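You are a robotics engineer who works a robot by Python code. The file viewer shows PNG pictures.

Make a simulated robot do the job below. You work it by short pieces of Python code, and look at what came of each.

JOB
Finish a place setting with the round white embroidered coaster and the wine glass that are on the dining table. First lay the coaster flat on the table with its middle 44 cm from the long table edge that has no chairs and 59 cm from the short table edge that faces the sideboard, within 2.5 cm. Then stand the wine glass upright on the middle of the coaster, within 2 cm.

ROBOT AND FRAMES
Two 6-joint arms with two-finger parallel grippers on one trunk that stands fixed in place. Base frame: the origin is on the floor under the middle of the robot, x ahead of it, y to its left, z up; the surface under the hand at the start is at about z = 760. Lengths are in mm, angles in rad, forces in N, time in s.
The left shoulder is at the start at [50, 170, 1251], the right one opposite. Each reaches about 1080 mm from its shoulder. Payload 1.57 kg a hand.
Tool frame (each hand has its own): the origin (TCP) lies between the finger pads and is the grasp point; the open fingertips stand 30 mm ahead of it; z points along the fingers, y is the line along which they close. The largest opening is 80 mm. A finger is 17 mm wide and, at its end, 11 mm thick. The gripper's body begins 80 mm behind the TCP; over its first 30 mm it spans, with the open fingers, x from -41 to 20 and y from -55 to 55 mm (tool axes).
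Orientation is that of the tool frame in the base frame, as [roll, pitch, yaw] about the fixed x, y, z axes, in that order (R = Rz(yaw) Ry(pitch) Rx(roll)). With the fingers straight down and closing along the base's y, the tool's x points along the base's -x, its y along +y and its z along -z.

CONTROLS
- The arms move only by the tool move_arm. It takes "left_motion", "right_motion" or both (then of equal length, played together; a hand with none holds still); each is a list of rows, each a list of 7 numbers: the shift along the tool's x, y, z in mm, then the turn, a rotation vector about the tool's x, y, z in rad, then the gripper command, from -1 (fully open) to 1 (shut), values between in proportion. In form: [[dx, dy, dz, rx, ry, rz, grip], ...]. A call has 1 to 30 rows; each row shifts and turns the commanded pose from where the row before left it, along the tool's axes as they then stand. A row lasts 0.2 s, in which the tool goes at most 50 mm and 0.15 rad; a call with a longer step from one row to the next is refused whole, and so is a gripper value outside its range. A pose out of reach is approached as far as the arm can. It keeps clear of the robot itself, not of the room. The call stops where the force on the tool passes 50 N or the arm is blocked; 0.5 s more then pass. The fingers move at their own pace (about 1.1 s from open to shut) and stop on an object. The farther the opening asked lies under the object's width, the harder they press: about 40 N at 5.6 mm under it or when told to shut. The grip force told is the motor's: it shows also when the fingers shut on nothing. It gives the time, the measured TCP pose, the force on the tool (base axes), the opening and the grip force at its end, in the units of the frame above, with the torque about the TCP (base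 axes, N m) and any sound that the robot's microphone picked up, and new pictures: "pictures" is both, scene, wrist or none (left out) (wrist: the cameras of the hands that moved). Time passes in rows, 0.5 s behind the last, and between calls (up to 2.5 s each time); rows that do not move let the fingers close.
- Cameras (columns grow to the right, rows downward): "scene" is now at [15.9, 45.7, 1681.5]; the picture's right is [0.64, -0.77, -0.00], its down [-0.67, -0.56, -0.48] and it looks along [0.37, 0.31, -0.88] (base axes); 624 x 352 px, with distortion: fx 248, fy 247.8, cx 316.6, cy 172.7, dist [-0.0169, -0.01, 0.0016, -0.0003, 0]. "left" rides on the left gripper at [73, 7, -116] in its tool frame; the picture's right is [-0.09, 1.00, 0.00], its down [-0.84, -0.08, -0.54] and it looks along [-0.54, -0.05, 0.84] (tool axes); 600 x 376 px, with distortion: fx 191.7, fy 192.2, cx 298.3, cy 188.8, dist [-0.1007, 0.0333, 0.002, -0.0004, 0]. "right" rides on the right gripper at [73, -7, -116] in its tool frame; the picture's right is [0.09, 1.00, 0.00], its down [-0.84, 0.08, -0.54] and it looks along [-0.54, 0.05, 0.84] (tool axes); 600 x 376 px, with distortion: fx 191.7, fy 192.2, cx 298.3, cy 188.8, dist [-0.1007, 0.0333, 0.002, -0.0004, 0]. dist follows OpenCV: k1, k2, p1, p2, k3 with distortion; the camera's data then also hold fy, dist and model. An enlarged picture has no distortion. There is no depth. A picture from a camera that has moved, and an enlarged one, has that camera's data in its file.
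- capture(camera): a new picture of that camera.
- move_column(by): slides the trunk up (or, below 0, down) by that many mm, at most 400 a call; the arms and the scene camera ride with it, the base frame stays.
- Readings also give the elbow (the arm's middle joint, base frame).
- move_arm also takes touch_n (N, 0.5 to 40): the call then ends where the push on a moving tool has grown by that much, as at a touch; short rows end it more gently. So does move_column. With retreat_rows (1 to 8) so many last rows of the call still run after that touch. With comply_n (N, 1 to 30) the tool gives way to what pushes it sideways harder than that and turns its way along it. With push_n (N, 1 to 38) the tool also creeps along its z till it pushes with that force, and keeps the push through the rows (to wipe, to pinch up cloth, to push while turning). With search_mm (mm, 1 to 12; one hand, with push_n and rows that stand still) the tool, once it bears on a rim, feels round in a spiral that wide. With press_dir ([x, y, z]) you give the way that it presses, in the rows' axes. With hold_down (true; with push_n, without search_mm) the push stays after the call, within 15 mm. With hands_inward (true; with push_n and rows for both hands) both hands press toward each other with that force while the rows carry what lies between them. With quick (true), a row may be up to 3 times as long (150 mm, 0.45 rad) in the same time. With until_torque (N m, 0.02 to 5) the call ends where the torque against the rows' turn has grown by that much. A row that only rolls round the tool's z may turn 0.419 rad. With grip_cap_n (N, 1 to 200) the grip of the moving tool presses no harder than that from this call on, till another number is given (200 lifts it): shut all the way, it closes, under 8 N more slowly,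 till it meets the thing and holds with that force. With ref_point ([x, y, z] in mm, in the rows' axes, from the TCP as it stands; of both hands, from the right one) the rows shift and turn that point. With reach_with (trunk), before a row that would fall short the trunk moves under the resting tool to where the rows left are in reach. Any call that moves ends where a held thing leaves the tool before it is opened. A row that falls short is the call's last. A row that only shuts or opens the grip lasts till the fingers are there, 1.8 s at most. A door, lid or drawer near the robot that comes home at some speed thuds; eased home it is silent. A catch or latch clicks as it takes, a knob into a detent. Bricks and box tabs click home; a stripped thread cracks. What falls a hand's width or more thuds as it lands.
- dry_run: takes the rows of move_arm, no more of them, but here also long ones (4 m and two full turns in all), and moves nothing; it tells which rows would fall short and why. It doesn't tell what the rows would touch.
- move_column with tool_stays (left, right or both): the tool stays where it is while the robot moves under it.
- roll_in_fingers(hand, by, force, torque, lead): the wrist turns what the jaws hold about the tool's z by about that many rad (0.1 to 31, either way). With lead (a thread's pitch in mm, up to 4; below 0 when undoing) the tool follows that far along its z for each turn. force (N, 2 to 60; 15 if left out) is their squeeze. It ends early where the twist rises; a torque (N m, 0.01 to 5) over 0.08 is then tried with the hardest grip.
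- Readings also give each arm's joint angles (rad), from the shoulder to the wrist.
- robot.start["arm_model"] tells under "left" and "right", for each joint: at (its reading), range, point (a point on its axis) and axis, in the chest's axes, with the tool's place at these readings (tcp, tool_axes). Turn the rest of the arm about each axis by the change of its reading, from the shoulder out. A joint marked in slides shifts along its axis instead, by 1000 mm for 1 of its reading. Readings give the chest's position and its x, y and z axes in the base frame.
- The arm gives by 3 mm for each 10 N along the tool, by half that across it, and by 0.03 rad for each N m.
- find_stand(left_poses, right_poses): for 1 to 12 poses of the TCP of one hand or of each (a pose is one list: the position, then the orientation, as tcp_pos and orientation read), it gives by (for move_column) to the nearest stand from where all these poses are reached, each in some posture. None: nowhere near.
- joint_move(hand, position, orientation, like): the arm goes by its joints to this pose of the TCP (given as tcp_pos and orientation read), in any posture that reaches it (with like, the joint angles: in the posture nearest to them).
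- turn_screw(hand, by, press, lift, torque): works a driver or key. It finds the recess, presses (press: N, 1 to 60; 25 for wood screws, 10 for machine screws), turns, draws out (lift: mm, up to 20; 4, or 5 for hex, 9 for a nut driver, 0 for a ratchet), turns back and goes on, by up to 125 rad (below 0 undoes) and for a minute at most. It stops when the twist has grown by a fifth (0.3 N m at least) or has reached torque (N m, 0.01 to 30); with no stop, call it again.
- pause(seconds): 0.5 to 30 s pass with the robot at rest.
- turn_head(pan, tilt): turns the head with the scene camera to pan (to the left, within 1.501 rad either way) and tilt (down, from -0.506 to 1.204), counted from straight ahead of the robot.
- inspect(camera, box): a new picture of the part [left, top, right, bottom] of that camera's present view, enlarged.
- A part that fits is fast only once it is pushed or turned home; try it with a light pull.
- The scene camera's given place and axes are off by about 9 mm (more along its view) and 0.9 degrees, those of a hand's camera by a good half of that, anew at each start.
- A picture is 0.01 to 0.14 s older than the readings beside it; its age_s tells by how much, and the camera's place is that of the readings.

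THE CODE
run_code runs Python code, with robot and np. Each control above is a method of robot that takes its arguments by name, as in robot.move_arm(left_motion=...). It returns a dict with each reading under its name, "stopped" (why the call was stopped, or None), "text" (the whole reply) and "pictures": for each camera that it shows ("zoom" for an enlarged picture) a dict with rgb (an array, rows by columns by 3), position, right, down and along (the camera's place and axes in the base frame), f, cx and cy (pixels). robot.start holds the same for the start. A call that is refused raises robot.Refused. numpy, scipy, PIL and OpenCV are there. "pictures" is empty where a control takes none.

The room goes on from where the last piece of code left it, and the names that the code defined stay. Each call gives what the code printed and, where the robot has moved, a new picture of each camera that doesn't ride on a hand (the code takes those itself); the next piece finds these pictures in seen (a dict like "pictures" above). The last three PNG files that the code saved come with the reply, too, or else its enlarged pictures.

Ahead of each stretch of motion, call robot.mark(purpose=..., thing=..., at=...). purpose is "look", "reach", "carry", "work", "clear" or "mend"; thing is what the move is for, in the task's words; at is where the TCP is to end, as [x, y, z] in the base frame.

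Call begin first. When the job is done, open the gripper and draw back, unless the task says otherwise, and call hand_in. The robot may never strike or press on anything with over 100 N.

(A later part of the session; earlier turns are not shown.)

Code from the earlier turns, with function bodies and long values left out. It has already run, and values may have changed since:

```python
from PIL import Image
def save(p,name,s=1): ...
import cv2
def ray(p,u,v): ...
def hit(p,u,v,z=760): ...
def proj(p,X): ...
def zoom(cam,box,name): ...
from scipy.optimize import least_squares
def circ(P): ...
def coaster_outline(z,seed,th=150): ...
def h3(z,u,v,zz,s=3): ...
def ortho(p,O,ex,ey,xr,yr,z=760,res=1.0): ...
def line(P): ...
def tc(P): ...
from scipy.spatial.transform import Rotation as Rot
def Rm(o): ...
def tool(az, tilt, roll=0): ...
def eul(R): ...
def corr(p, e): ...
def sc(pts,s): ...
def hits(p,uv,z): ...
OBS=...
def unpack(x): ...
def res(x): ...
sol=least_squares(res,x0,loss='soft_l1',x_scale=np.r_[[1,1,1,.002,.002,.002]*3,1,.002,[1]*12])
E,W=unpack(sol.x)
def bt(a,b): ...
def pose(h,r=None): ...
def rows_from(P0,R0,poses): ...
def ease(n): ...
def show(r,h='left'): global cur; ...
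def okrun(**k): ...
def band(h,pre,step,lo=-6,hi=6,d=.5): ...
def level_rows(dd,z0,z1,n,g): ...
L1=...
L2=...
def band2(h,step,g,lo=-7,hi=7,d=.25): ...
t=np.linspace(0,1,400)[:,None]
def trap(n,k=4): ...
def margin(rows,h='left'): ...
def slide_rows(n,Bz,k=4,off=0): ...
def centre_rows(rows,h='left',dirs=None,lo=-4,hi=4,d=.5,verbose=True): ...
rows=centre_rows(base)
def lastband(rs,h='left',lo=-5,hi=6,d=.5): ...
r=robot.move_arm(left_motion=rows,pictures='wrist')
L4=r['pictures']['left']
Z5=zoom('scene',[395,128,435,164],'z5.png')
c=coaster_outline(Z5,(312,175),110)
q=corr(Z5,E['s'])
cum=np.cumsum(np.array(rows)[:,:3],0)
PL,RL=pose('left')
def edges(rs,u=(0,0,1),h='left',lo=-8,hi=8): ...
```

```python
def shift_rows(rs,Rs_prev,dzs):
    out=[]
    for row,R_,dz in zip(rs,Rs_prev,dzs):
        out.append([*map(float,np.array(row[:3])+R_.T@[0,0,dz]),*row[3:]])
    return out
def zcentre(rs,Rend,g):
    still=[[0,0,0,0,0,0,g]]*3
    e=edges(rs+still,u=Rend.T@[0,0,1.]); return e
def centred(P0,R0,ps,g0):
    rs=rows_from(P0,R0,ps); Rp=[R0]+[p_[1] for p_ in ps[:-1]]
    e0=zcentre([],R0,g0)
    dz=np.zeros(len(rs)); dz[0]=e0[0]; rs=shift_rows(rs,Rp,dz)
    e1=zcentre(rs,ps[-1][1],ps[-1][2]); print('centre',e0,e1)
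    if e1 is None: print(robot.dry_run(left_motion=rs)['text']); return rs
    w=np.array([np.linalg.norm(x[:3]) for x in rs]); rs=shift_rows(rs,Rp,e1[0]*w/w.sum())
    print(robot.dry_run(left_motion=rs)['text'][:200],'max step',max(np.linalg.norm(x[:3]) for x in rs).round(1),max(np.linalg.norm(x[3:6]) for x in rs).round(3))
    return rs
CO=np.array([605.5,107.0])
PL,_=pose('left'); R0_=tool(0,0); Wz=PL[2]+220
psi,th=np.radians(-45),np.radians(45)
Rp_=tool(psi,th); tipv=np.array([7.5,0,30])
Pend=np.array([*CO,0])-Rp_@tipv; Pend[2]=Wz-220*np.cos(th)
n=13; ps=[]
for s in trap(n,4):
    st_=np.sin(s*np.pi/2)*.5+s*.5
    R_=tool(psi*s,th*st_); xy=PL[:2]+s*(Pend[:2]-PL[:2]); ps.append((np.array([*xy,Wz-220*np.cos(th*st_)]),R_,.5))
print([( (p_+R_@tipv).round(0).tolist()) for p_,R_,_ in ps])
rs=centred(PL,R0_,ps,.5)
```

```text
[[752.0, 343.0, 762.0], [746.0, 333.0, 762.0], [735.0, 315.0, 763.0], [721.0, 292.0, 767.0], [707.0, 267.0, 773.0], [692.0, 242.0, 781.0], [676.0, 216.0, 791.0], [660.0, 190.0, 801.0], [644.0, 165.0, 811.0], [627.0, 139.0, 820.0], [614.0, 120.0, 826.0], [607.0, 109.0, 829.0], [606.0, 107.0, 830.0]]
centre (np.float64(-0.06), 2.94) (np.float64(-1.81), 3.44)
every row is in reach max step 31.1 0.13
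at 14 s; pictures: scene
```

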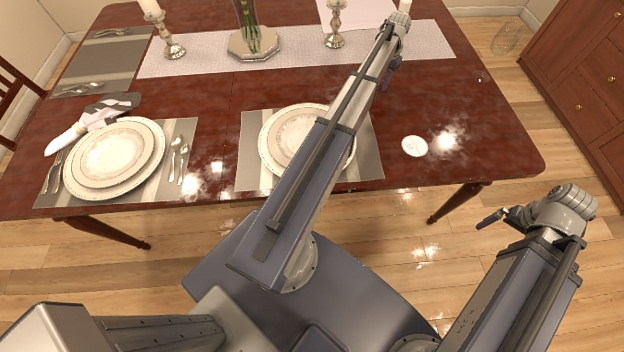

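```python
robot.mark(purpose='mend',thing='coaster',at=[float(Pend[0]),float(Pend[1]),788])
r=robot.move_arm(left_motion=rs,pictures='wrist'); cur=r; print(r['text'])
P,R_=pose('left'); tip=P+R_@tipv; print('tip',tip)
if 'out of reach' not in r['text'] and r['stopped'] is None and np.linalg.norm(tip[:2]-CO)<6:
    r=robot.move_column(by=-float(round(tip[2]-770))); show(r)
    P,R_=pose('left'); print('tip',P+R_@tipv)
L5=robot.capture(camera='left')['pictures']['left']; save(L5,'l5.png',2)
```

```text
t: 15.2
left_tcp_pos: [732.7, 307.4, 795.9]
left_orientation: [-3.141, 0.166, 3.007]
left_ft_force: [-0.2, 0.1, 0.3]
left_ft_torque: [0.0, -0.02, 0.0]
left_opening: 19.4
left_finger_force: 0.1
left_joint angles: [0.216, 0.0, 0.117, 0.145, 0.058, -1.414, -0.354]
left_elbow: [598.1, 290.4, 1012.2]
left hand out of reach, approached as far as the arm can: row 4 (row 4: the arm can't take that pose from this posture; short by 20.0 mm and 0.087 rad)
right_tcp_pos: [466.8, -216.9, 791.5]
right_orientation: [-3.141, 0.0, 3.14]
right_ft_force: [-1.4, 0.1, 0.0]
right_ft_torque: [-0.03, 0.0, 0.0]
right_opening: 79.9
right_finger_force: 0.1
right_joint angles: [0.112, 0.0, 0.002, 0.017, 0.0, -1.573, -0.112]
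right_elbow: [370.1, -205.5, 1011.5]
left joints allow a turn about the tool's z of: [2.618, -3.316]
trunk travel left (down, up): [-518.0, 452.0]
chest position: [0.5, 0.3, 1011.2]
chest axes: [[1.0, 0.0, -0.0004], [0.0, 1.0, -0.0002], [0.0004, 0.0002, 1.0]]
head pan, tilt: [0.698, 1.073]
tip [730.27993614 307.70976215 765.0731069 ]
at 15 s; pictures: scene, l5.png
```

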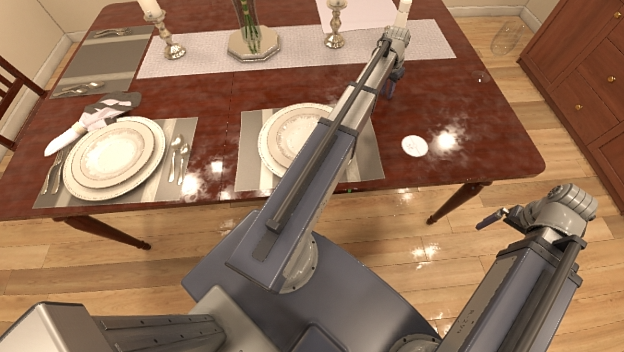

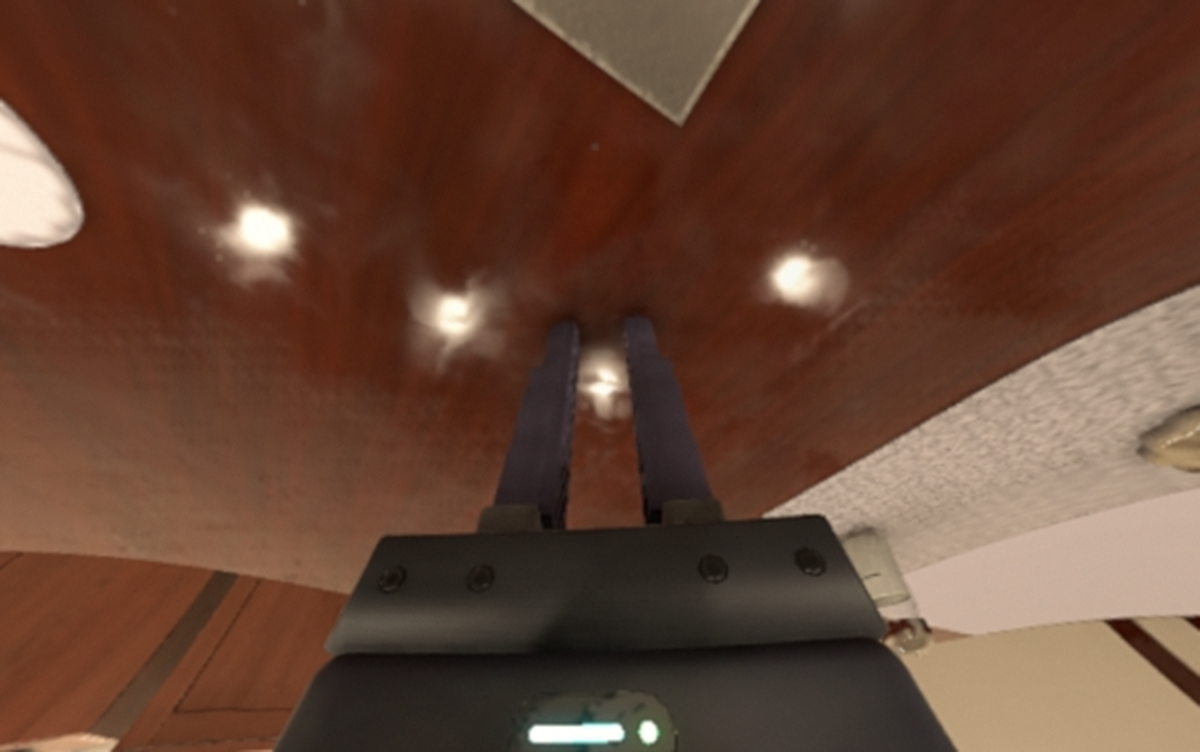

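```python
def ikj(P,R_,sh=(49.5,170)):
    Wc=np.array(P)-220*R_[:,2]; d=Wc[:2]-sh; yaw=np.arctan2(d[1],d[0]); ext=(np.linalg.norm(d)-400)/1000
    Rl=Rot.from_euler('z',-yaw).as_matrix()@R_; z=Rl[:,2]
    q6=-np.arccos(z[0]); q5=np.arctan2(-z[1],-z[2])
    Rb=Rot.from_rotvec([-q5,0,0]).as_matrix()@Rot.from_rotvec([0,-(q6+np.pi/2),0]).as_matrix()
    M=Rb.T@Rl@np.diag([-1,1,-1.]); q7=np.arctan2(M[1,0],M[0,0])
    return [float(x) for x in (yaw,0,ext/2-.014,ext/2+.014,q5,q6,q7)]
print(np.round(ikj(*pose('left')),3),cur['left_joint angles'])
Pend[2]=855.6; like=ikj(Pend,Rp_); print(Pend,np.round(like,3))
try:
    r=robot.joint_move(hand='left',position=[float(x) for x in Pend],orientation=eul(Rp_),like=like); cur=r; print(r['text'])
    P,R_=pose('left'); print('tip',P+R_@tipv)
except robot.Refused as e: print('refused',e)
L5=robot.capture(camera='left')['pictures']['left']; save(L5,'l5.png',2)
```

```text
[ 0.217  0.     0.117  0.145  0.058 -1.415 -0.356] [0.216, 0.0, 0.117, 0.145, 0.058, -1.414, -0.354]
[594.25 118.25 855.6 ] [ 0.133  0.     0.005  0.033  0.672 -1.127 -1.076]
t: 17.5
left_tcp_pos: [594.6, 119.3, 856.4]
left_orientation: [-3.134, 0.783, 2.363]
left_ft_force: [0.2, 0.0, 0.8]
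left_ft_torque: [0.0, 0.01, -0.02]
left_opening: 19.4
left_finger_force: 0.1
left_joint angles: [0.134, 0.0, 0.007, 0.033, 0.672, -1.129, -1.07]
left_elbow: [388.2, 212.5, 1012.5]
right_tcp_pos: [466.5, -217.1, 791.6]
right_orientation: [-3.141, 0.0, 3.14]
right_ft_force: [0.2, -0.3, -0.5]
right_ft_torque: [0.01, -0.03, -0.02]
right_opening: 79.9
right_finger_force: 0.0
right_joint angles: [0.112, 0.0, 0.002, 0.017, 0.0, -1.571, -0.112]
right_elbow: [370.1, -205.5, 1011.5]
trunk travel left (down, up): [-518.0, 452.0]
chest position: [0.1, 0.1, 1011.2]
chest axes: [[1.0, 0.0, -0.0001], [0.0, 1.0, 0.0], [0.0001, 0.0, 1.0]]
head pan, tilt: [0.698, 1.073]
tip [605.72060044 108.00978556 829.84603036]
at 18 s; pictures: scene, l5.png
```

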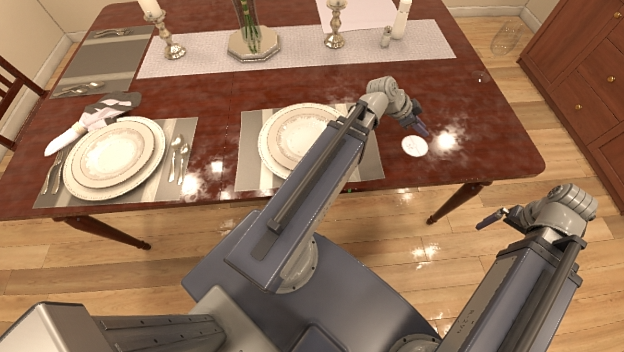

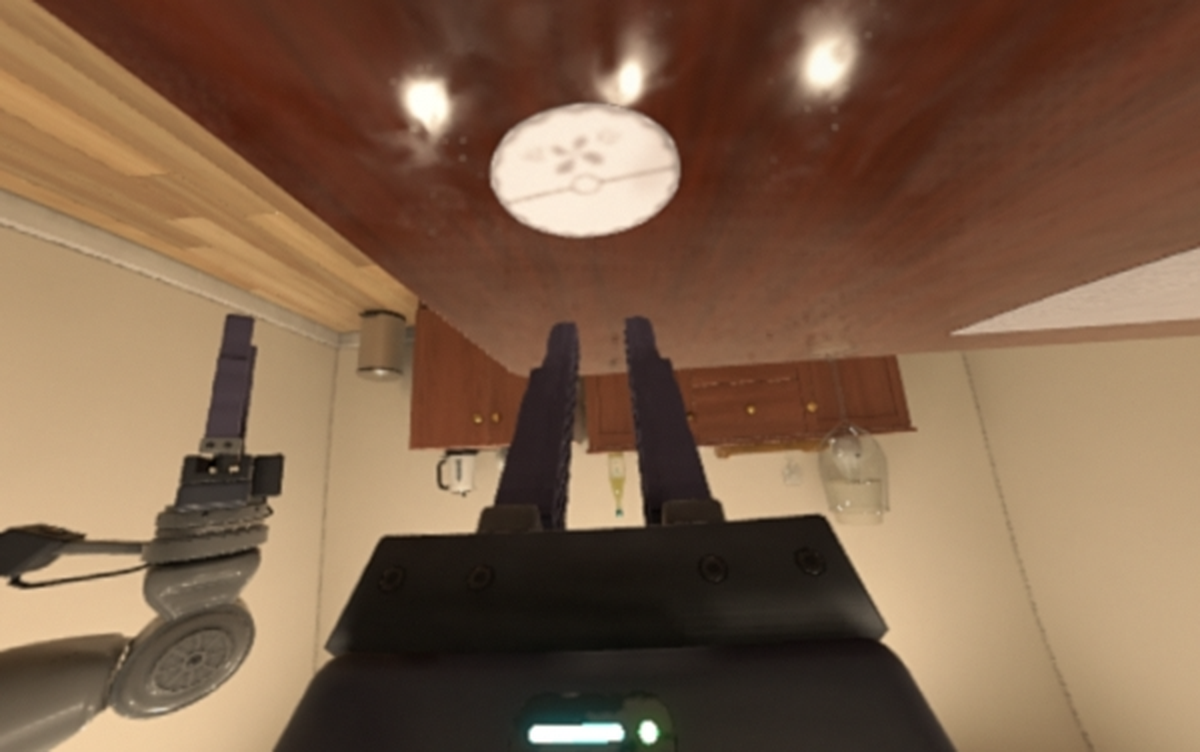

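```python
Z6=zoom('left',[0,200,150,340],'z6.png'); save(Z6,'z6.png',2)
q=corr(Z6,E['l']); PR,RR=pose('right')
im=cv2.resize(Z6['rgb'],None,fx=2,fy=2,interpolation=cv2.INTER_CUBIC)
for x in (0,40,73,100,130):
    for z in (-80,-116,-150,-180):
        u,v=proj(q,PR+RR@[x,0,z])[0]*2; cv2.circle(im,(int(u),int(v)),3,(0,255,0),-1); cv2.putText(im,f'{x},{z}',(int(u)+3,int(v)),0,.45,(0,255,255),1)
Image.fromarray(im).save('z6.png')
Z7=zoom('left',[235,40,350,130],'z7.png'); c=coaster_outline(Z7,(300,220),130); print(circ(hits(corr(Z7,E['l']),c[::10],761.7)))
Z8=zoom('scene',[240,95,400,200],'z8.png'); save(Z8,'z8.png',2)
```

```text
z6.png (377, 600, 3) {'position': array([505.4, 217.6, 887.1]), 'right': array([0.7479, 0.6609, 0.0613]), 'down': array([ 0.0969, -0.2001,  0.975 ]), 'along': array([ 0.6567, -0.7233, -0.2136]), 'f': 477.0, 'cx': 878.8, 'cy': -26.3, 'age_s': 0.036}
z7.png (377, 600, 3) {'position': array([505.4, 217.6, 887.1]), 'right': array([0.7479, 0.6609, 0.0613]), 'down': array([ 0.0969, -0.2001,  0.975 ]), 'along': array([ 0.6567, -0.7233, -0.2136]), 'f': 726.7, 'cx': 323.4, 'cy': 601.4, 'age_s': 0.036}
(array([606.2, 104.9,  44.7]), np.float64(0.23))
z8.png (350, 624, 3) {'position': array([  14.7,   45.6, 1443.6]), 'right': array([ 6.423e-01, -7.664e-01, -1.000e-04]), 'down': array([-0.6735, -0.5644, -0.4774]), 'along': array([ 0.3659,  0.3067, -0.8787]), 'f': 822.5, 'cx': 300.4, 'cy': 259.5, 'age_s': 0.048}
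at 18 s; pictures: z6.png, z7.png, z8.png
```

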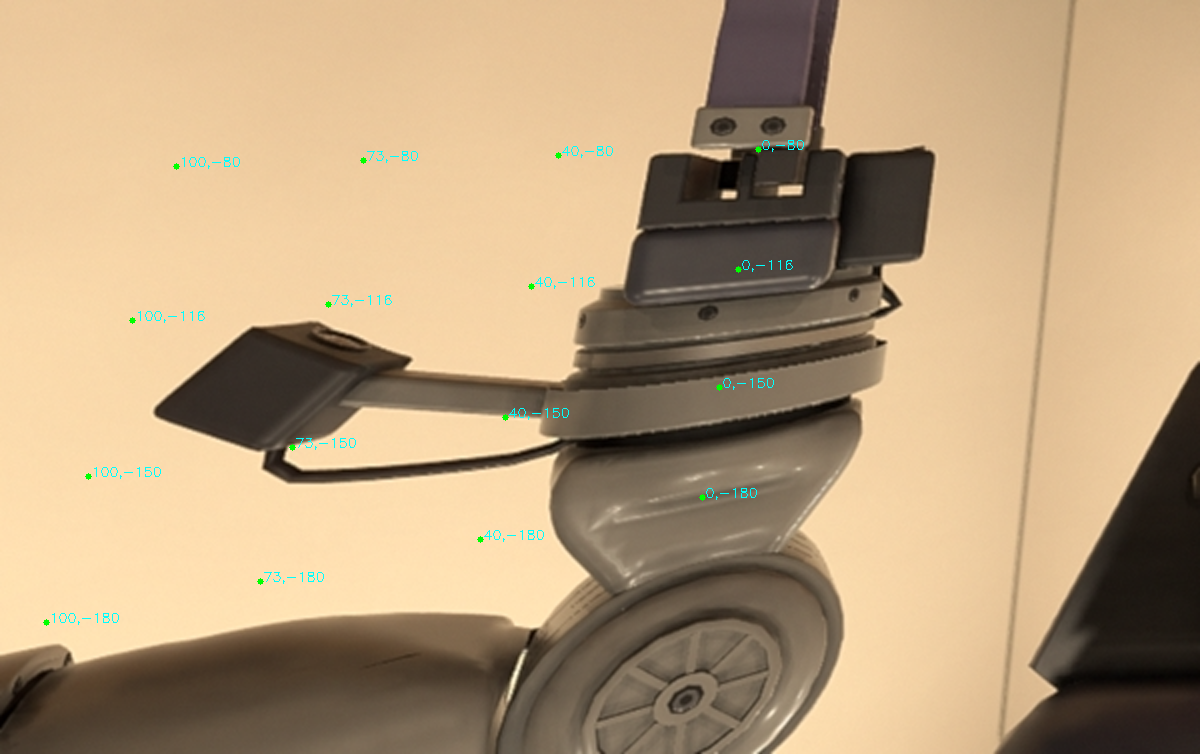

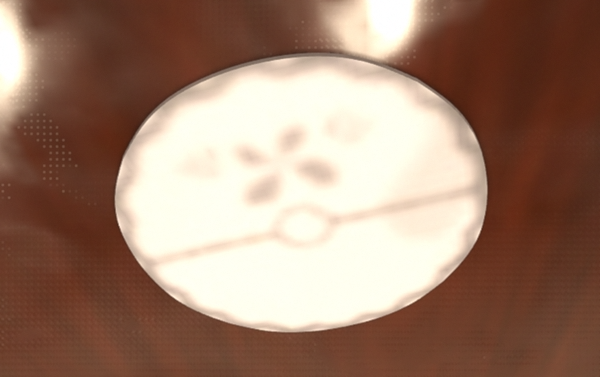

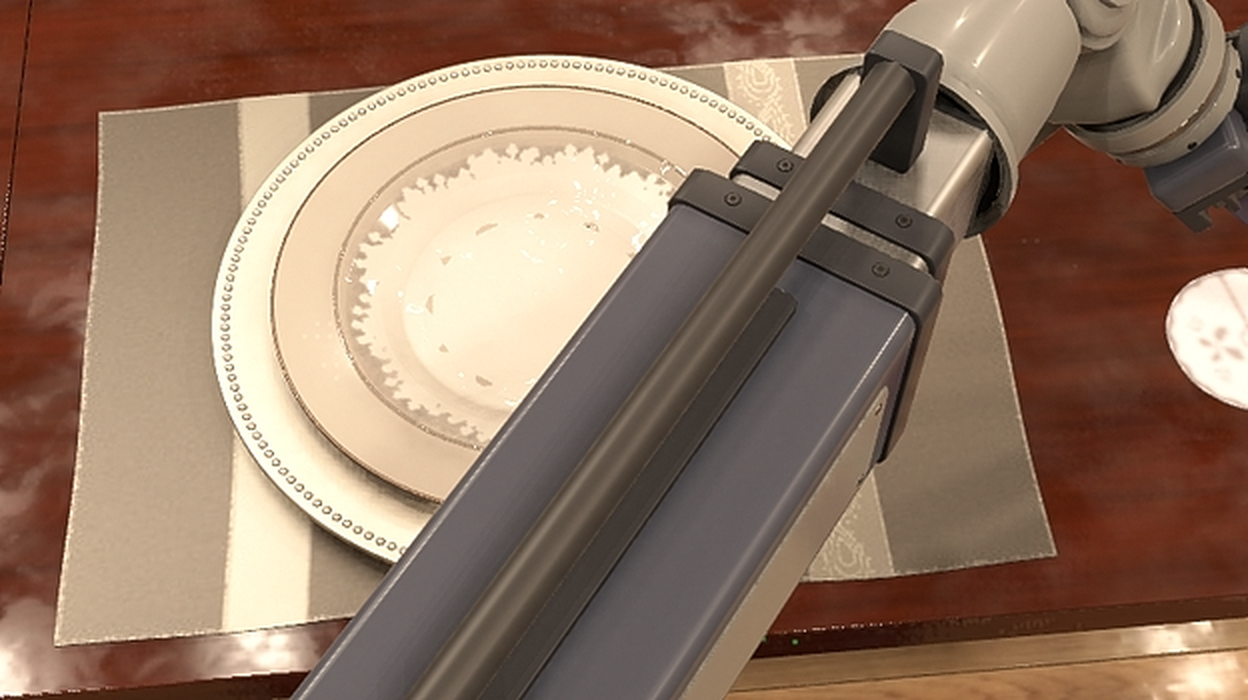

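```python
r=robot.move_column(by=-60); show(r); P,R_=pose('left'); print('tip',P+R_@tipv)
r=robot.move_column(by=-14,touch_n=4); cur=r; print(r['text']); P,R_=pose('left'); print('tip',P+R_@tipv)
L6=robot.capture(camera='left')['pictures']['left']; save(L6,'l6.png',2)
```

```text
stopped None t 18.8
left tcp_pos [594.2, 117.3, 796.8]
left orientation [-3.134, 0.781, 2.363]
left ft_force [-0.3, -0.2, -0.6]
left ft_torque [-0.02, 0.0, 0.0]
left opening 19.4
left finger_force 0.1
left joint angles [0.133, 0.0, 0.007, 0.033, 0.668, -1.129, -1.068]
chest [1.7, -0.2, 952.4] [1.0, 0.0, -0.0001]
tip [605.28277023 106.04710434 770.21439218]
t: 20.2
left_tcp_pos: [594.0, 117.8, 789.3]
left_orientation: [-3.137, 0.786, 2.364]
left_ft_force: [0.7, 1.3, -0.6]
left_ft_torque: [0.03, -0.05, 0.03]
left_opening: 19.7
left_finger_force: 0.0
left_joint angles: [0.133, 0.0, 0.005, 0.031, 0.674, -1.127, -1.072]
left_elbow: [383.5, 215.8, 944.5]
right_tcp_pos: [467.3, -217.5, 723.7]
right_orientation: [-3.141, 0.0, 3.14]
right_ft_force: [-0.2, -0.2, 0.1]
right_ft_torque: [0.01, 0.01, 0.04]
right_opening: 79.9
right_finger_force: 0.1
right_joint angles: [0.112, 0.0, 0.002, 0.017, 0.0, -1.571, -0.112]
right_elbow: [368.8, -206.7, 942.8]
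trunk travel left (down, up): [-450.0, 520.0]
chest position: [0.1, -0.2, 944.1]
chest axes: [[1.0, 0.0, -0.0001], [0.0, 1.0, 0.0], [0.0001, 0.0, 1.0]]
head pan, tilt: [0.698, 1.073]
stopped: the force on the tool changed by as much as was asked; the commanded pose is now the measured one
tip [605.25201784 106.52893483 762.79329925]
at 20 s; pictures: scene, l6.png
```

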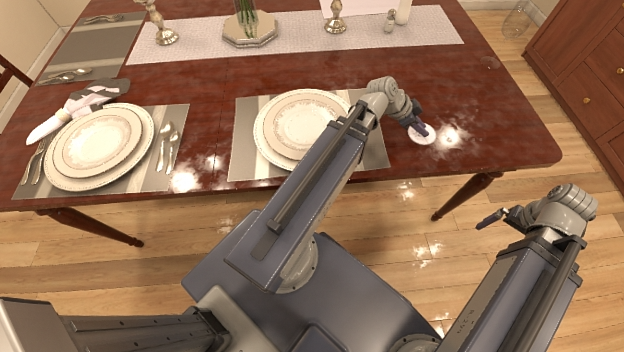

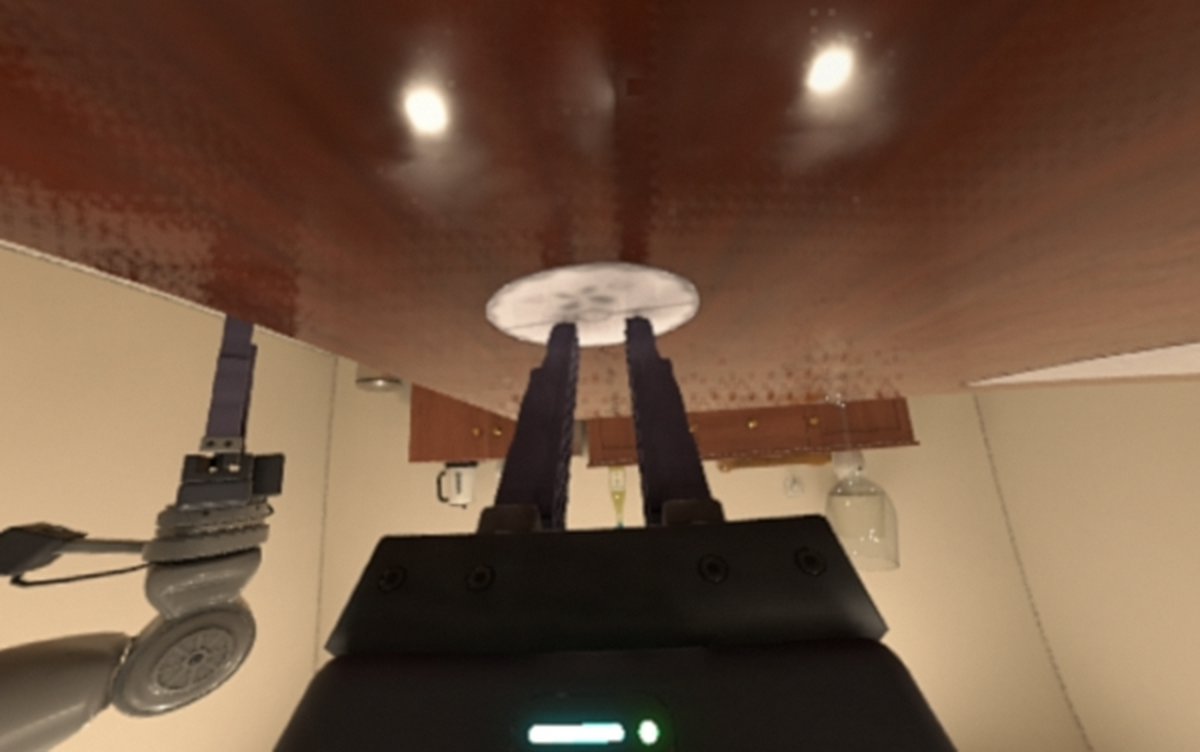

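```python
r=robot.move_column(by=-3); show(r); print(r['trunk travel left (down, up)']); P,R_=pose('left'); print('tip',P+R_@tipv)
r=robot.pause(seconds=0.6); show(r); P,R_=pose('left'); print('tip',P+R_@tipv)
```

```text
stopped None t 20.9
left tcp_pos [593.8, 118.0, 788.9]
left orientation [-3.138, 0.794, 2.366]
left ft_force [0.8, 0.4, 16.5]
left ft_torque [-0.18, -0.17, -0.04]
left opening 19.7
left finger_force 0.1
left joint angles [0.136, 0.0, 0.005, 0.031, 0.681, -1.124, -1.075]
chest [-1.2, 0.1, 941.9] [1.0, 0.0, 0.0008]
[-447.0, 523.0]
tip [605.24664609 106.62471141 762.52146511]
stopped None t 21.5
left tcp_pos [593.7, 118.0, 788.9]
left orientation [-3.138, 0.795, 2.364]
left ft_force [1.6, 0.5, 15.0]
left ft_torque [-0.12, -0.24, 0.03]
left opening 19.7
left finger_force 0.2
left joint angles [0.136, 0.0, 0.005, 0.031, 0.682, -1.122, -1.075]
chest [-1.1, 0.2, 941.7] [1.0, 0.0, 0.0007]
tip [605.14266434 106.58334026 762.53761556]
at 21 s; pictures: scene
```

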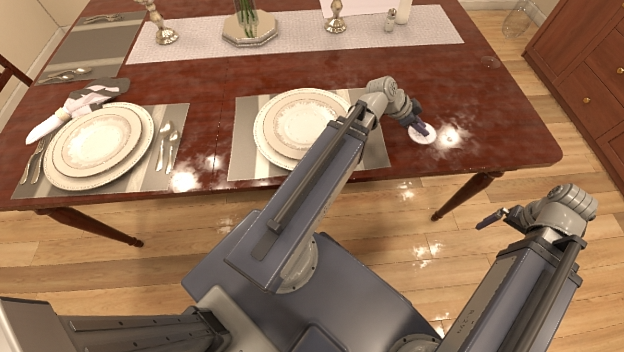

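```python
Rc=Rm([-3.137,0.786,2.364]); Pc=np.array([594.0,117.8,786.3])
s0=np.array([139.5,418.0]); Bz=np.array([s0,[390,440],[443,440],[440,590]])
path=(1-t)**3*Bz[0]+3*(1-t)**2*t*Bz[1]+3*(1-t)*t**2*Bz[2]+t**3*Bz[3]
Ls=np.r_[0,np.cumsum(np.linalg.norm(np.diff(path,axis=0),axis=1))]
def at_s(s): return bt(*[np.interp(s,Ls,path[:,i]) for i in (0,1)])-bt(*s0)
ps=[(Pc+[*at_s(s),0],Rc,.5) for s in (6,18,30)]
rs=centred(Pc,Rc,ps,.5); print(np.round(rs,2))
robot.mark(purpose='carry',thing='coaster',at=[*map(float,Pc[:2]+at_s(Ls[-1])),789])
r=robot.move_arm(left_motion=rs,pictures='wrist'); cur=r; print(r['text']); P,R_=pose('left'); print('tip',P+R_@tipv)
L7=r['pictures']['left']; save(L7,'l7.png',2)
```

```text
centre (np.float64(0.25), 3.25) (np.float64(-0.06), 3.31)
every row is in reach max step 12.0 0.0
[[ 0.15  5.98 -0.52  0.    0.    0.    0.5 ]
 [ 0.66 11.96 -0.68  0.    0.    0.    0.5 ]
 [ 0.66 11.96 -0.68  0.    0.    0.    0.5 ]]
t: 22.5
left_tcp_pos: [611.6, 141.6, 788.9]
left_orientation: [-3.132, 0.796, 2.364]
left_ft_force: [-2.1, -2.6, 15.0]
left_ft_torque: [-0.16, -0.19, -0.09]
left_opening: 19.4
left_finger_force: 0.0
left_joint angles: [0.182, 0.0, 0.017, 0.044, 0.7, -1.159, -1.115]
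left_elbow: [404.1, 233.2, 942.9]
right_tcp_pos: [465.9, -217.6, 721.4]
right_orientation: [-3.141, 0.002, 3.14]
right_ft_force: [-0.2, 0.1, 0.1]
right_ft_torque: [0.04, 0.02, 0.01]
right_opening: 79.9
right_finger_force: 0.1
right_joint angles: [0.112, 0.0, 0.002, 0.017, 0.0, -1.573, -0.112]
right_elbow: [367.3, -208.6, 941.9]
left joints allow a turn about the tool's z of: [1.745, -4.014]
trunk travel left (down, up): [-447.0, 523.0]
chest position: [-1.4, 0.0, 941.7]
chest axes: [[1.0, 0.0, 0.001], [0.0, 1.0, 0.0003], [-0.001, -0.0003, 1.0]]
head pan, tilt: [0.698, 1.073]
tip [622.93456134 130.03718004 762.55462253]
at 22 s; pictures: scene, l7.png
```

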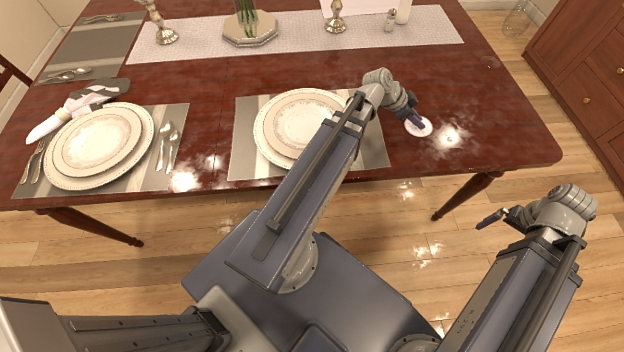

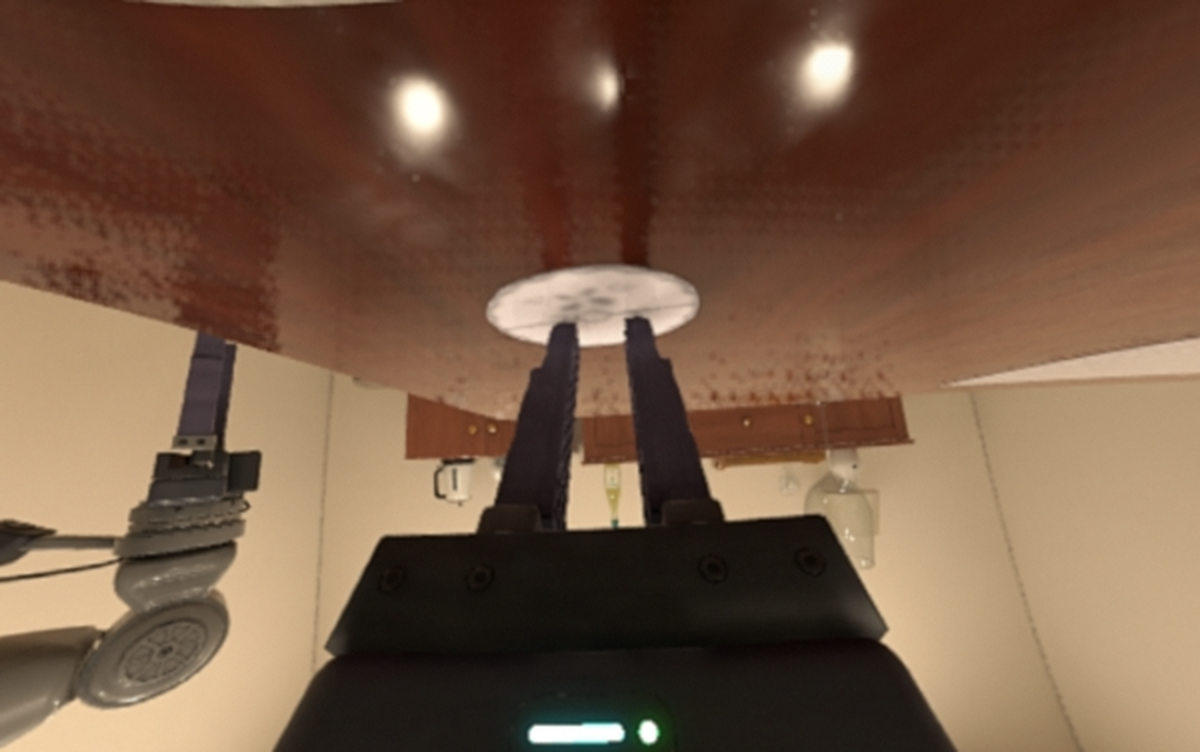

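```python
Pc1=Pc+[*at_s(30),0]
ss=30+trap(16,3)*(Ls[-1]-30)
ps=[(Pc+[*at_s(s),0],Rc,.5) for s in ss]
rs=centred(Pc1,Rc,ps,.5)
print('mid',zcentre(rs[:9],Rc,.5))
r=robot.move_arm(left_motion=rs,pictures='wrist'); cur=r; print(r['text']); P,R_=pose('left'); print('tip',P+R_@tipv,tc(P+R_@tipv))
L8=r['pictures']['left']; save(L8,'l8.png',2)
```

```text
centre (np.float64(-0.69), 3.19) (np.float64(-0.56), 3.31)
every row is in reach max step 28.0 0.0
mid (np.float64(1.38), 3.25)
t: 26.1
left_tcp_pos: [687.5, 451.3, 787.9]
left_orientation: [-3.136, 0.798, 2.365]
left_ft_force: [2.5, -2.4, 12.5]
left_ft_torque: [-0.15, -0.21, 0.01]
left_opening: 19.6
left_finger_force: 0.0
left_joint angles: [0.641, 0.0, 0.117, 0.14, 0.791, -1.468, -1.464]
left_elbow: [497.6, 503.4, 941.9]
right_tcp_pos: [466.3, -217.4, 721.2]
right_orientation: [-3.141, 0.002, 3.14]
right_ft_force: [-1.0, 0.6, 0.4]
right_ft_torque: [-0.01, 0.02, 0.0]
right_opening: 79.9
right_finger_force: 0.0
right_joint angles: [0.112, 0.0, 0.002, 0.017, 0.0, -1.573, -0.112]
right_elbow: [367.4, -205.9, 941.0]
left joints allow a turn about the tool's z of: [1.396, -4.363]
trunk travel left (down, up): [-447.0, 523.0]
chest position: [-0.9, 0.1, 941.7]
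chest axes: [[1.0, 0.0, 0.0005], [0.0, 1.0, 0.0002], [-0.0005, -0.0002, 1.0]]
head pan, tilt: [0.698, 1.073]
tip [698.96824517 439.79675161 761.5864174 ] [439.9 588.5]
at 26 s; pictures: scene, l8.png
```

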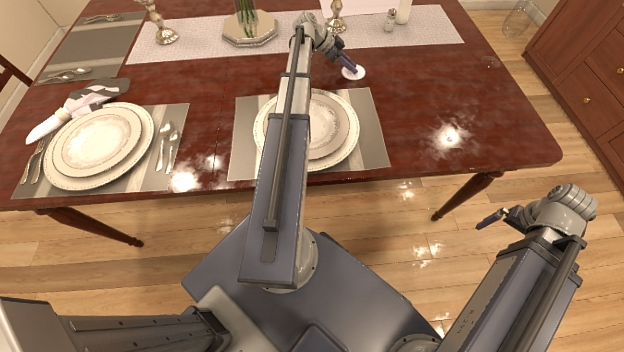

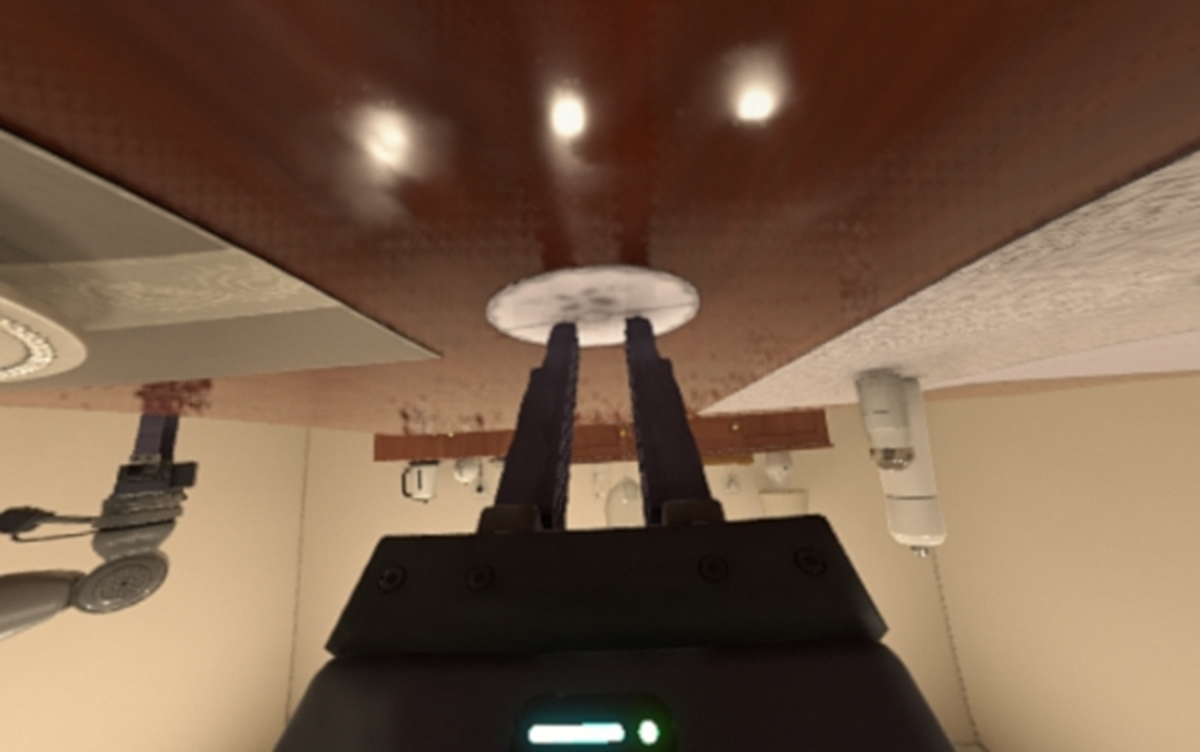

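```python
Y1=zoom('scene',[335,55,375,90],'y1.png'); save(Y1,'y1.png',2)
Y2=zoom('scene',[380,125,580,200],'y2.png'); save(Y2,'y2.png',2)
Y3=zoom('scene',[440,0,560,125],'y3.png'); save(Y3,'y3.png',3)
```

```text
y1.png (350, 624, 3) {'position': array([  13.9,   45.4, 1373.3]), 'right': array([ 6.423e-01, -7.664e-01,  1.000e-04]), 'down': array([-0.6732, -0.5643, -0.4779]), 'along': array([ 0.3664,  0.3069, -0.8784]), 'f': 2431.2, 'cx': -67.4, 'cy': 1164.8, 'age_s': 0.044}
y2.png (350, 624, 3) {'position': array([  13.9,   45.4, 1373.3]), 'right': array([ 6.423e-01, -7.664e-01,  1.000e-04]), 'down': array([-0.6732, -0.5643, -0.4779]), 'along': array([ 0.3664,  0.3069, -0.8784]), 'f': 734.7, 'cx': -188.2, 'cy': 208.0, 'age_s': 0.044}
y3.png (350, 624, 3) {'position': array([  13.9,   45.4, 1373.3]), 'right': array([ 6.423e-01, -7.664e-01,  1.000e-04]), 'down': array([-0.6732, -0.5643, -0.4779]), 'along': array([ 0.3664,  0.3069, -0.8784]), 'f': 639.3, 'cx': -181.3, 'cy': 474.4, 'age_s': 0.044}
at 26 s; pictures: y1.png, y2.png, y3.png
```

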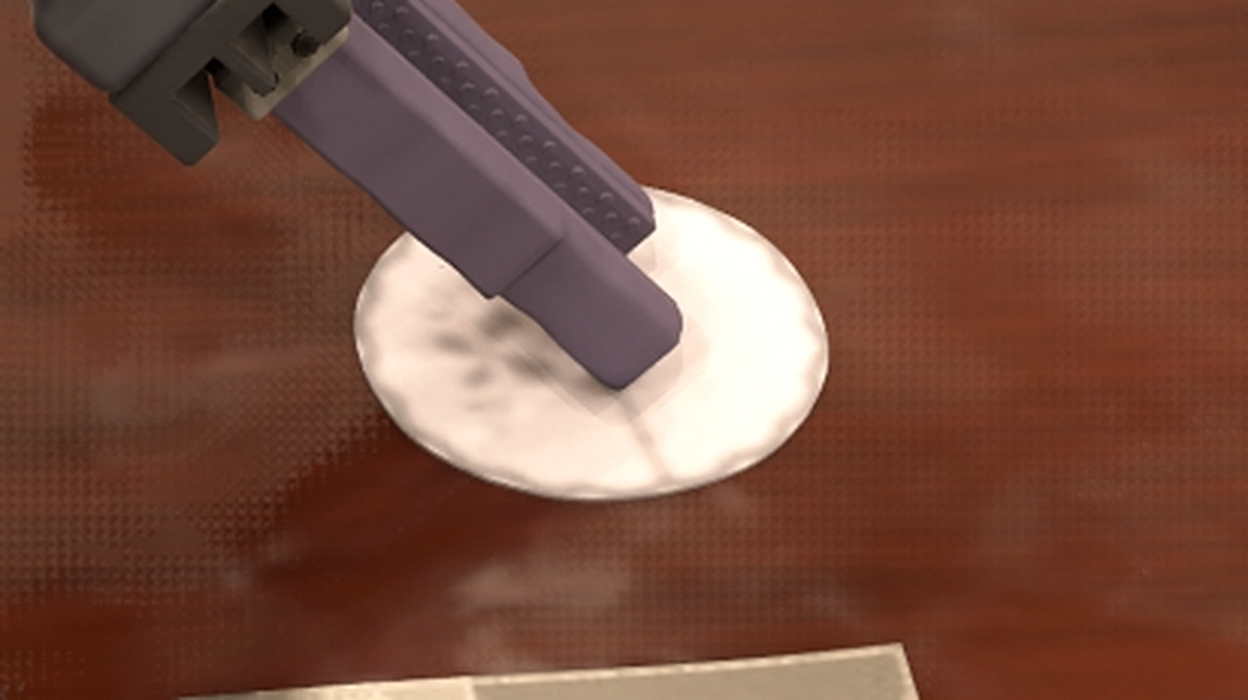

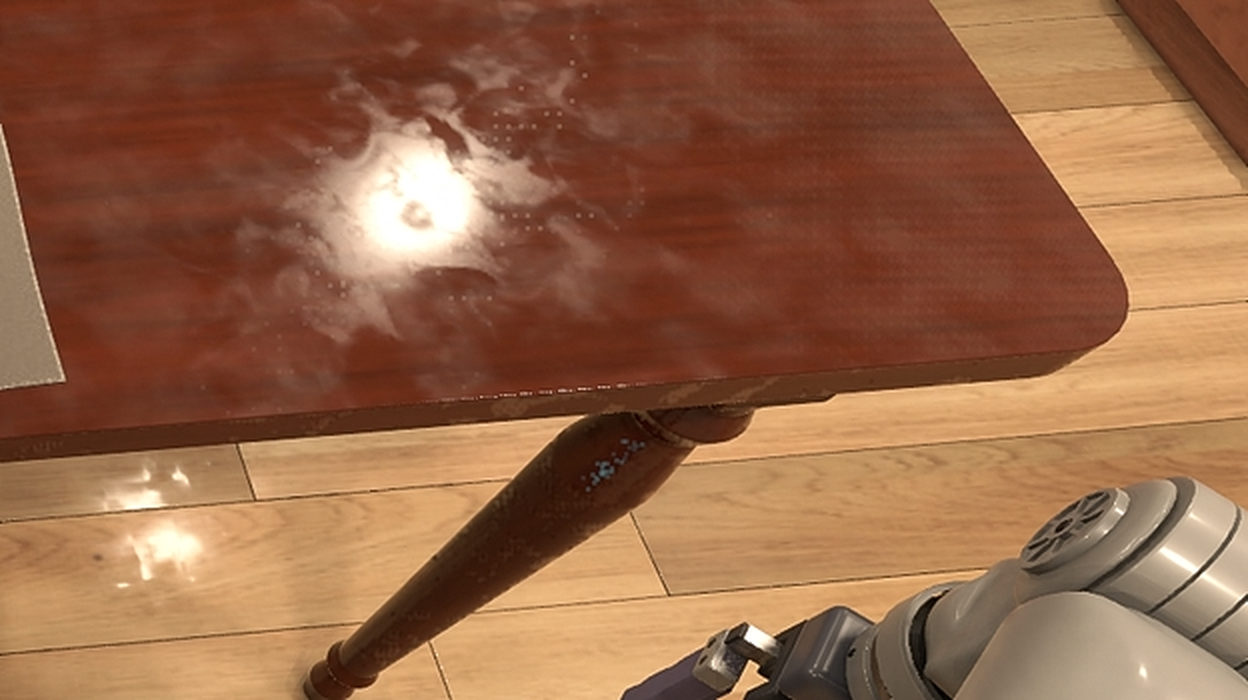

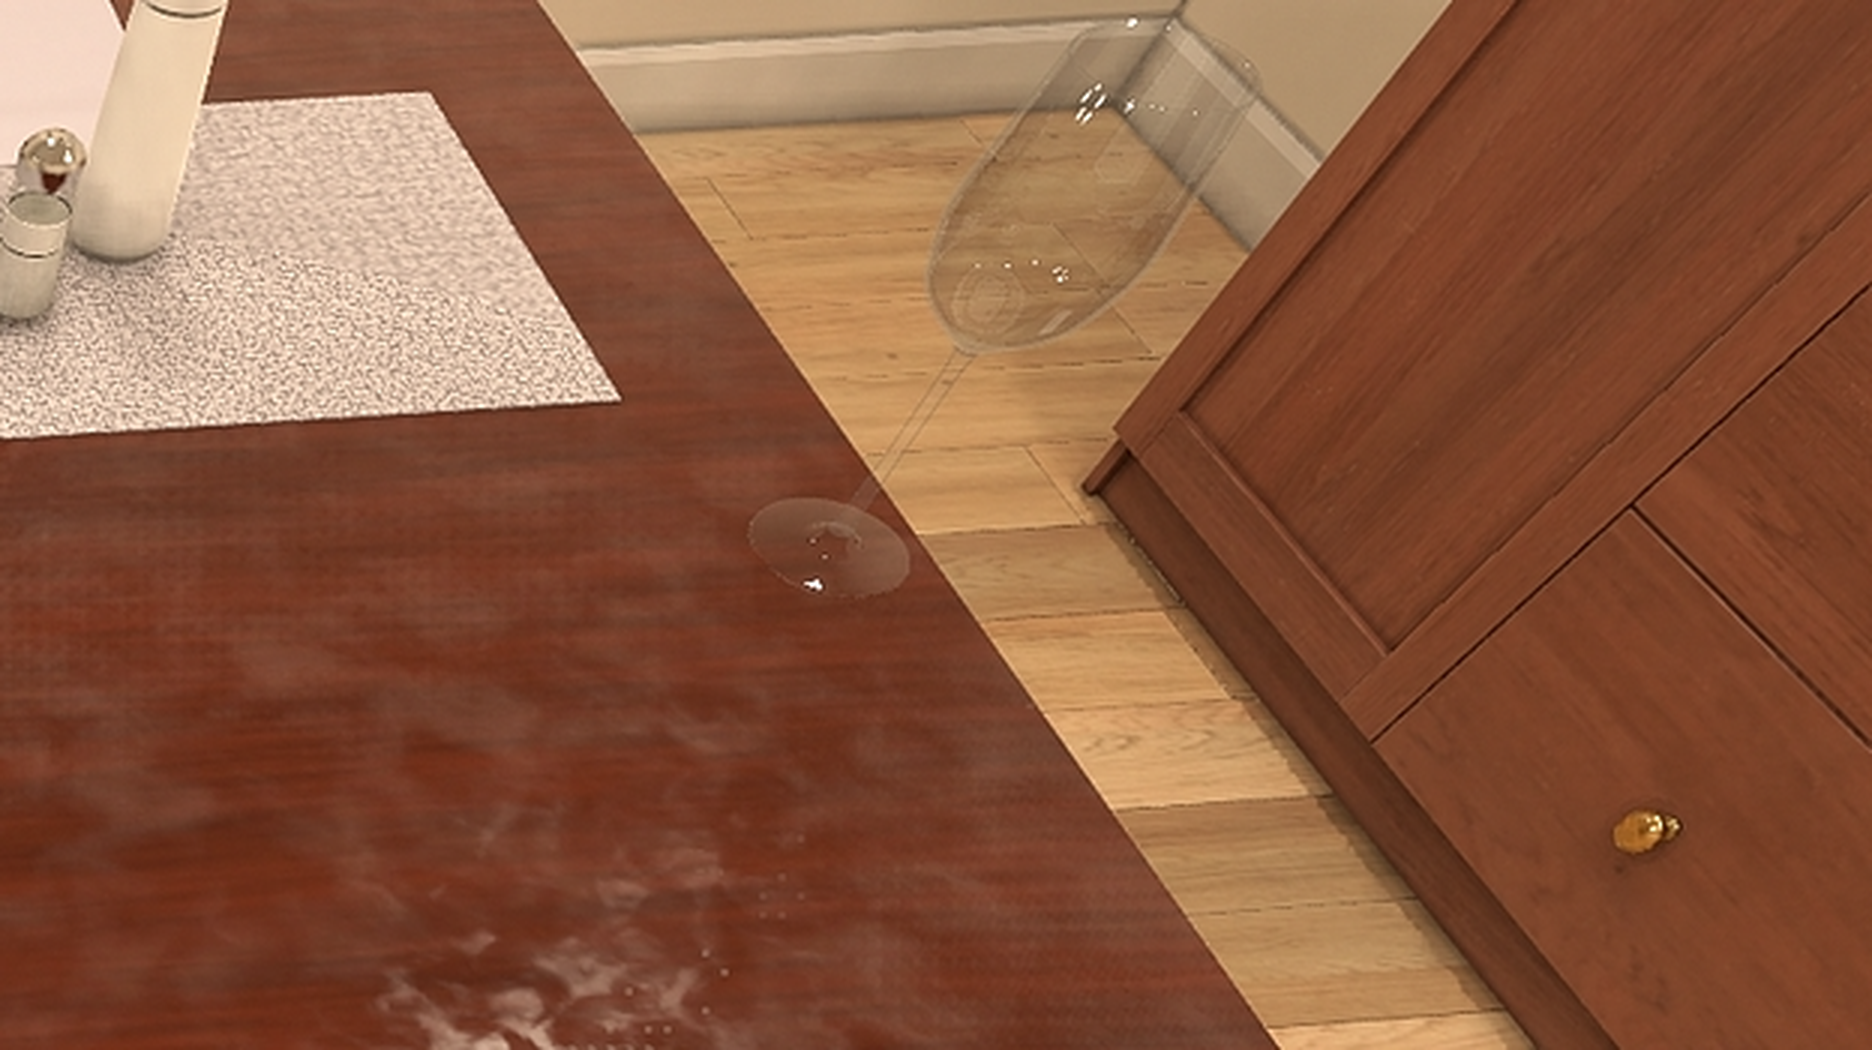

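```python
cpts=sc([(355,320),(365,375),(400,425),(470,472),(590,497),(700,484),(780,444),(822,385),(828,345),(810,285),(770,238),(715,204),(660,188),(385,255)],2)
foot2=sc([(749,535),(760,512),(805,498),(860,509),(895,532),(910,562),(895,588),(855,598),(812,590),(770,567)],3)
OBS+=[('s',Y2,'e1','',sc([(5,438),(240,418),(450,401),(620,386),(850,368),(1050,352)],2)),
('s',Y2,'e2','',sc([(932,2),(1014,114),(1078,206),(1108,250)],2)),
('s',Y3,'e2','',sc([(540,2),(635,132),(863,457),(918,535),(1113,810),(1268,1030)],3)),
('s',Y3,'pt','run',sc([(621,400)],3)),('s',Y3,'circ','ft',foot2),('s',Y1,'pt','mat',sc([(901,644)],2)),
('l',L1,'pt','mat',sc([(832,267)],2)),('l',L2,'pt','mat',sc([(1035,387)],2))]
res0=res
def res2(x): 
    return np.r_[res0(x),(x[18]-760)/0.7]
sol=least_squares(res2,sol.x,loss='soft_l1',x_scale=np.r_[[1,1,1,.002,.002,.002]*3,1,.002,[1]*12])
E,W=unpack(sol.x); print({k:(v[:3].round(1),np.degrees(v[3:]).round(2)) for k,v in E.items()}); print(W, np.std(sol.fun),np.abs(sol.fun).max())
n1=np.array([np.cos(W['th']),np.sin(W['th'])]); n2=np.array([-n1[1],n1[0]]); d1,d2=W['d1'],W['d2']; A=np.array([n1,n2])
cn=circ(hits(corr(Y1,E['s']),cpts,762)); print('coaster',cn,tc(cn[0]),'T',bt(440,590),'tip',tc(P+R_@tipv))
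print('foot',circ(hits(corr(Y3,E['s']),foot2,762)))
```

```text
{'s': (array([ 4.9, -6.7, -2.6]), array([ 0.59, -0.38,  0.05])), 'l': (array([-0.2,  3.5, -7.8]), array([-0.11, -0.24, -0.41])), 'r': (array([-2.6,  6.7, -2.6]), array([ 0.16,  0.19, -0.16]))}
{'zt': np.float64(759.94141575947), 'th': np.float64(0.7877310261111227), 'd1': np.float64(362.1041196521369), 'd2': np.float64(-773.2344007402337), 'co': array([603.20389716, 107.01467475,  44.17976258]), 'ft': array([1091.13277701,   69.57115237,   37.23432069]), 'run': array([1139.72272467,  197.65518918]), 'mat': array([665.53603947, 350.0776624 ])} 0.6631862212450024 3.6843030360583793
coaster (array([697.6, 441.2,  44.6]), np.float64(0.35)) [442.7 590.1] T [695.71677755 439.23118037] tip [442.7 588.1]
foot (array([1090.8,   69.8,   37.4]), np.float64(0.38))
at 26 s; pictures: none, as the robot has not moved
```

```python
CN=np.array([697.8,440.8]); G=np.array([1091.0,69.7])
Pc2=Pc+[*at_s(Ls[-1]),-1.06]; Wzc=Pc2[2]+220*(-Rc[2,2])
psi0=2.364-np.pi; th0=0.786; psiG,thG=np.radians(-25),np.radians(59); RG=tool(psiG,thG); hd=np.array([np.cos(psiG),np.sin(psiG)])
gv=np.array([0,0,10.])
tip0=(Pc2+Rc@tipv)[:2]
pre=G-80*hd-(RG@gv)[:2]+(RG@tipv)[:2]   # tip's place before the approach
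Bq=np.array([tip0,tip0+[110,-130],pre-130*hd,pre]); pth=(1-t)**3*Bq[0]+3*(1-t)**2*t*Bq[1]+3*(1-t)*t**2*Bq[2]+t**3*Bq[3]
Lq=np.r_[0,np.cumsum(np.linalg.norm(np.diff(pth,axis=0),axis=1))]; print(Lq[-1])
sx=np.r_[0,0.002,0.002+0.998*trap(16,4)]; fr=np.r_[.16,.38,.6,.78,.9,.97,np.ones(12)]
ps=[]
for i,(s,f_) in enumerate(zip(sx,fr)):
    R_=tool(psi0+(psiG-psi0)*s,th0+(thG-th0)*f_); xy=np.array([np.interp(s*Lq[-1],Lq,pth[:,k]) for k in (0,1)])-(R_@tipv)[:2]
    ps.append((np.array([*xy,Wzc+220*R_[2,2]]),R_,float(np.interp(i,[2,10],[.5,-.6]))))
print([(p_+R_@tipv).round(0).tolist() for p_,R_,_ in ps])
rs=centred(Pc2,Rc,ps,.5); PcG=ps[-1][0].copy()
PG=np.array([*(G-(RG@gv)[:2]),PcG[2]]); print(PG,np.round(ikj(PG,RG),3))
```

```text
483.05594582507797
[[695.0, 441.0, 766.0], [696.0, 440.0, 775.0], [698.0, 438.0, 786.0], [708.0, 425.0, 794.0], [727.0, 403.0, 800.0], [751.0, 373.0, 804.0], [775.0, 343.0, 806.0], [799.0, 313.0, 806.0], [824.0, 283.0, 806.0], [849.0, 254.0, 806.0], [875.0, 225.0, 806.0], [901.0, 197.0, 806.0], [929.0, 170.0, 806.0], [958.0, 144.0, 806.0], [988.0, 122.0, 806.0], [1013.0, 107.0, 806.0], [1028.0, 99.0, 806.0], [1031.0, 98.0, 806.0]]
centre (np.float64(0.75), 3.25) (np.float64(1.56), 3.44)
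every row is in reach max step 38.8 0.054
[1083.23142601   73.32254555  827.39982379] [-0.02   0.     0.217  0.245  0.593 -0.67  -0.71 ]
at 26 s; pictures: scene
```

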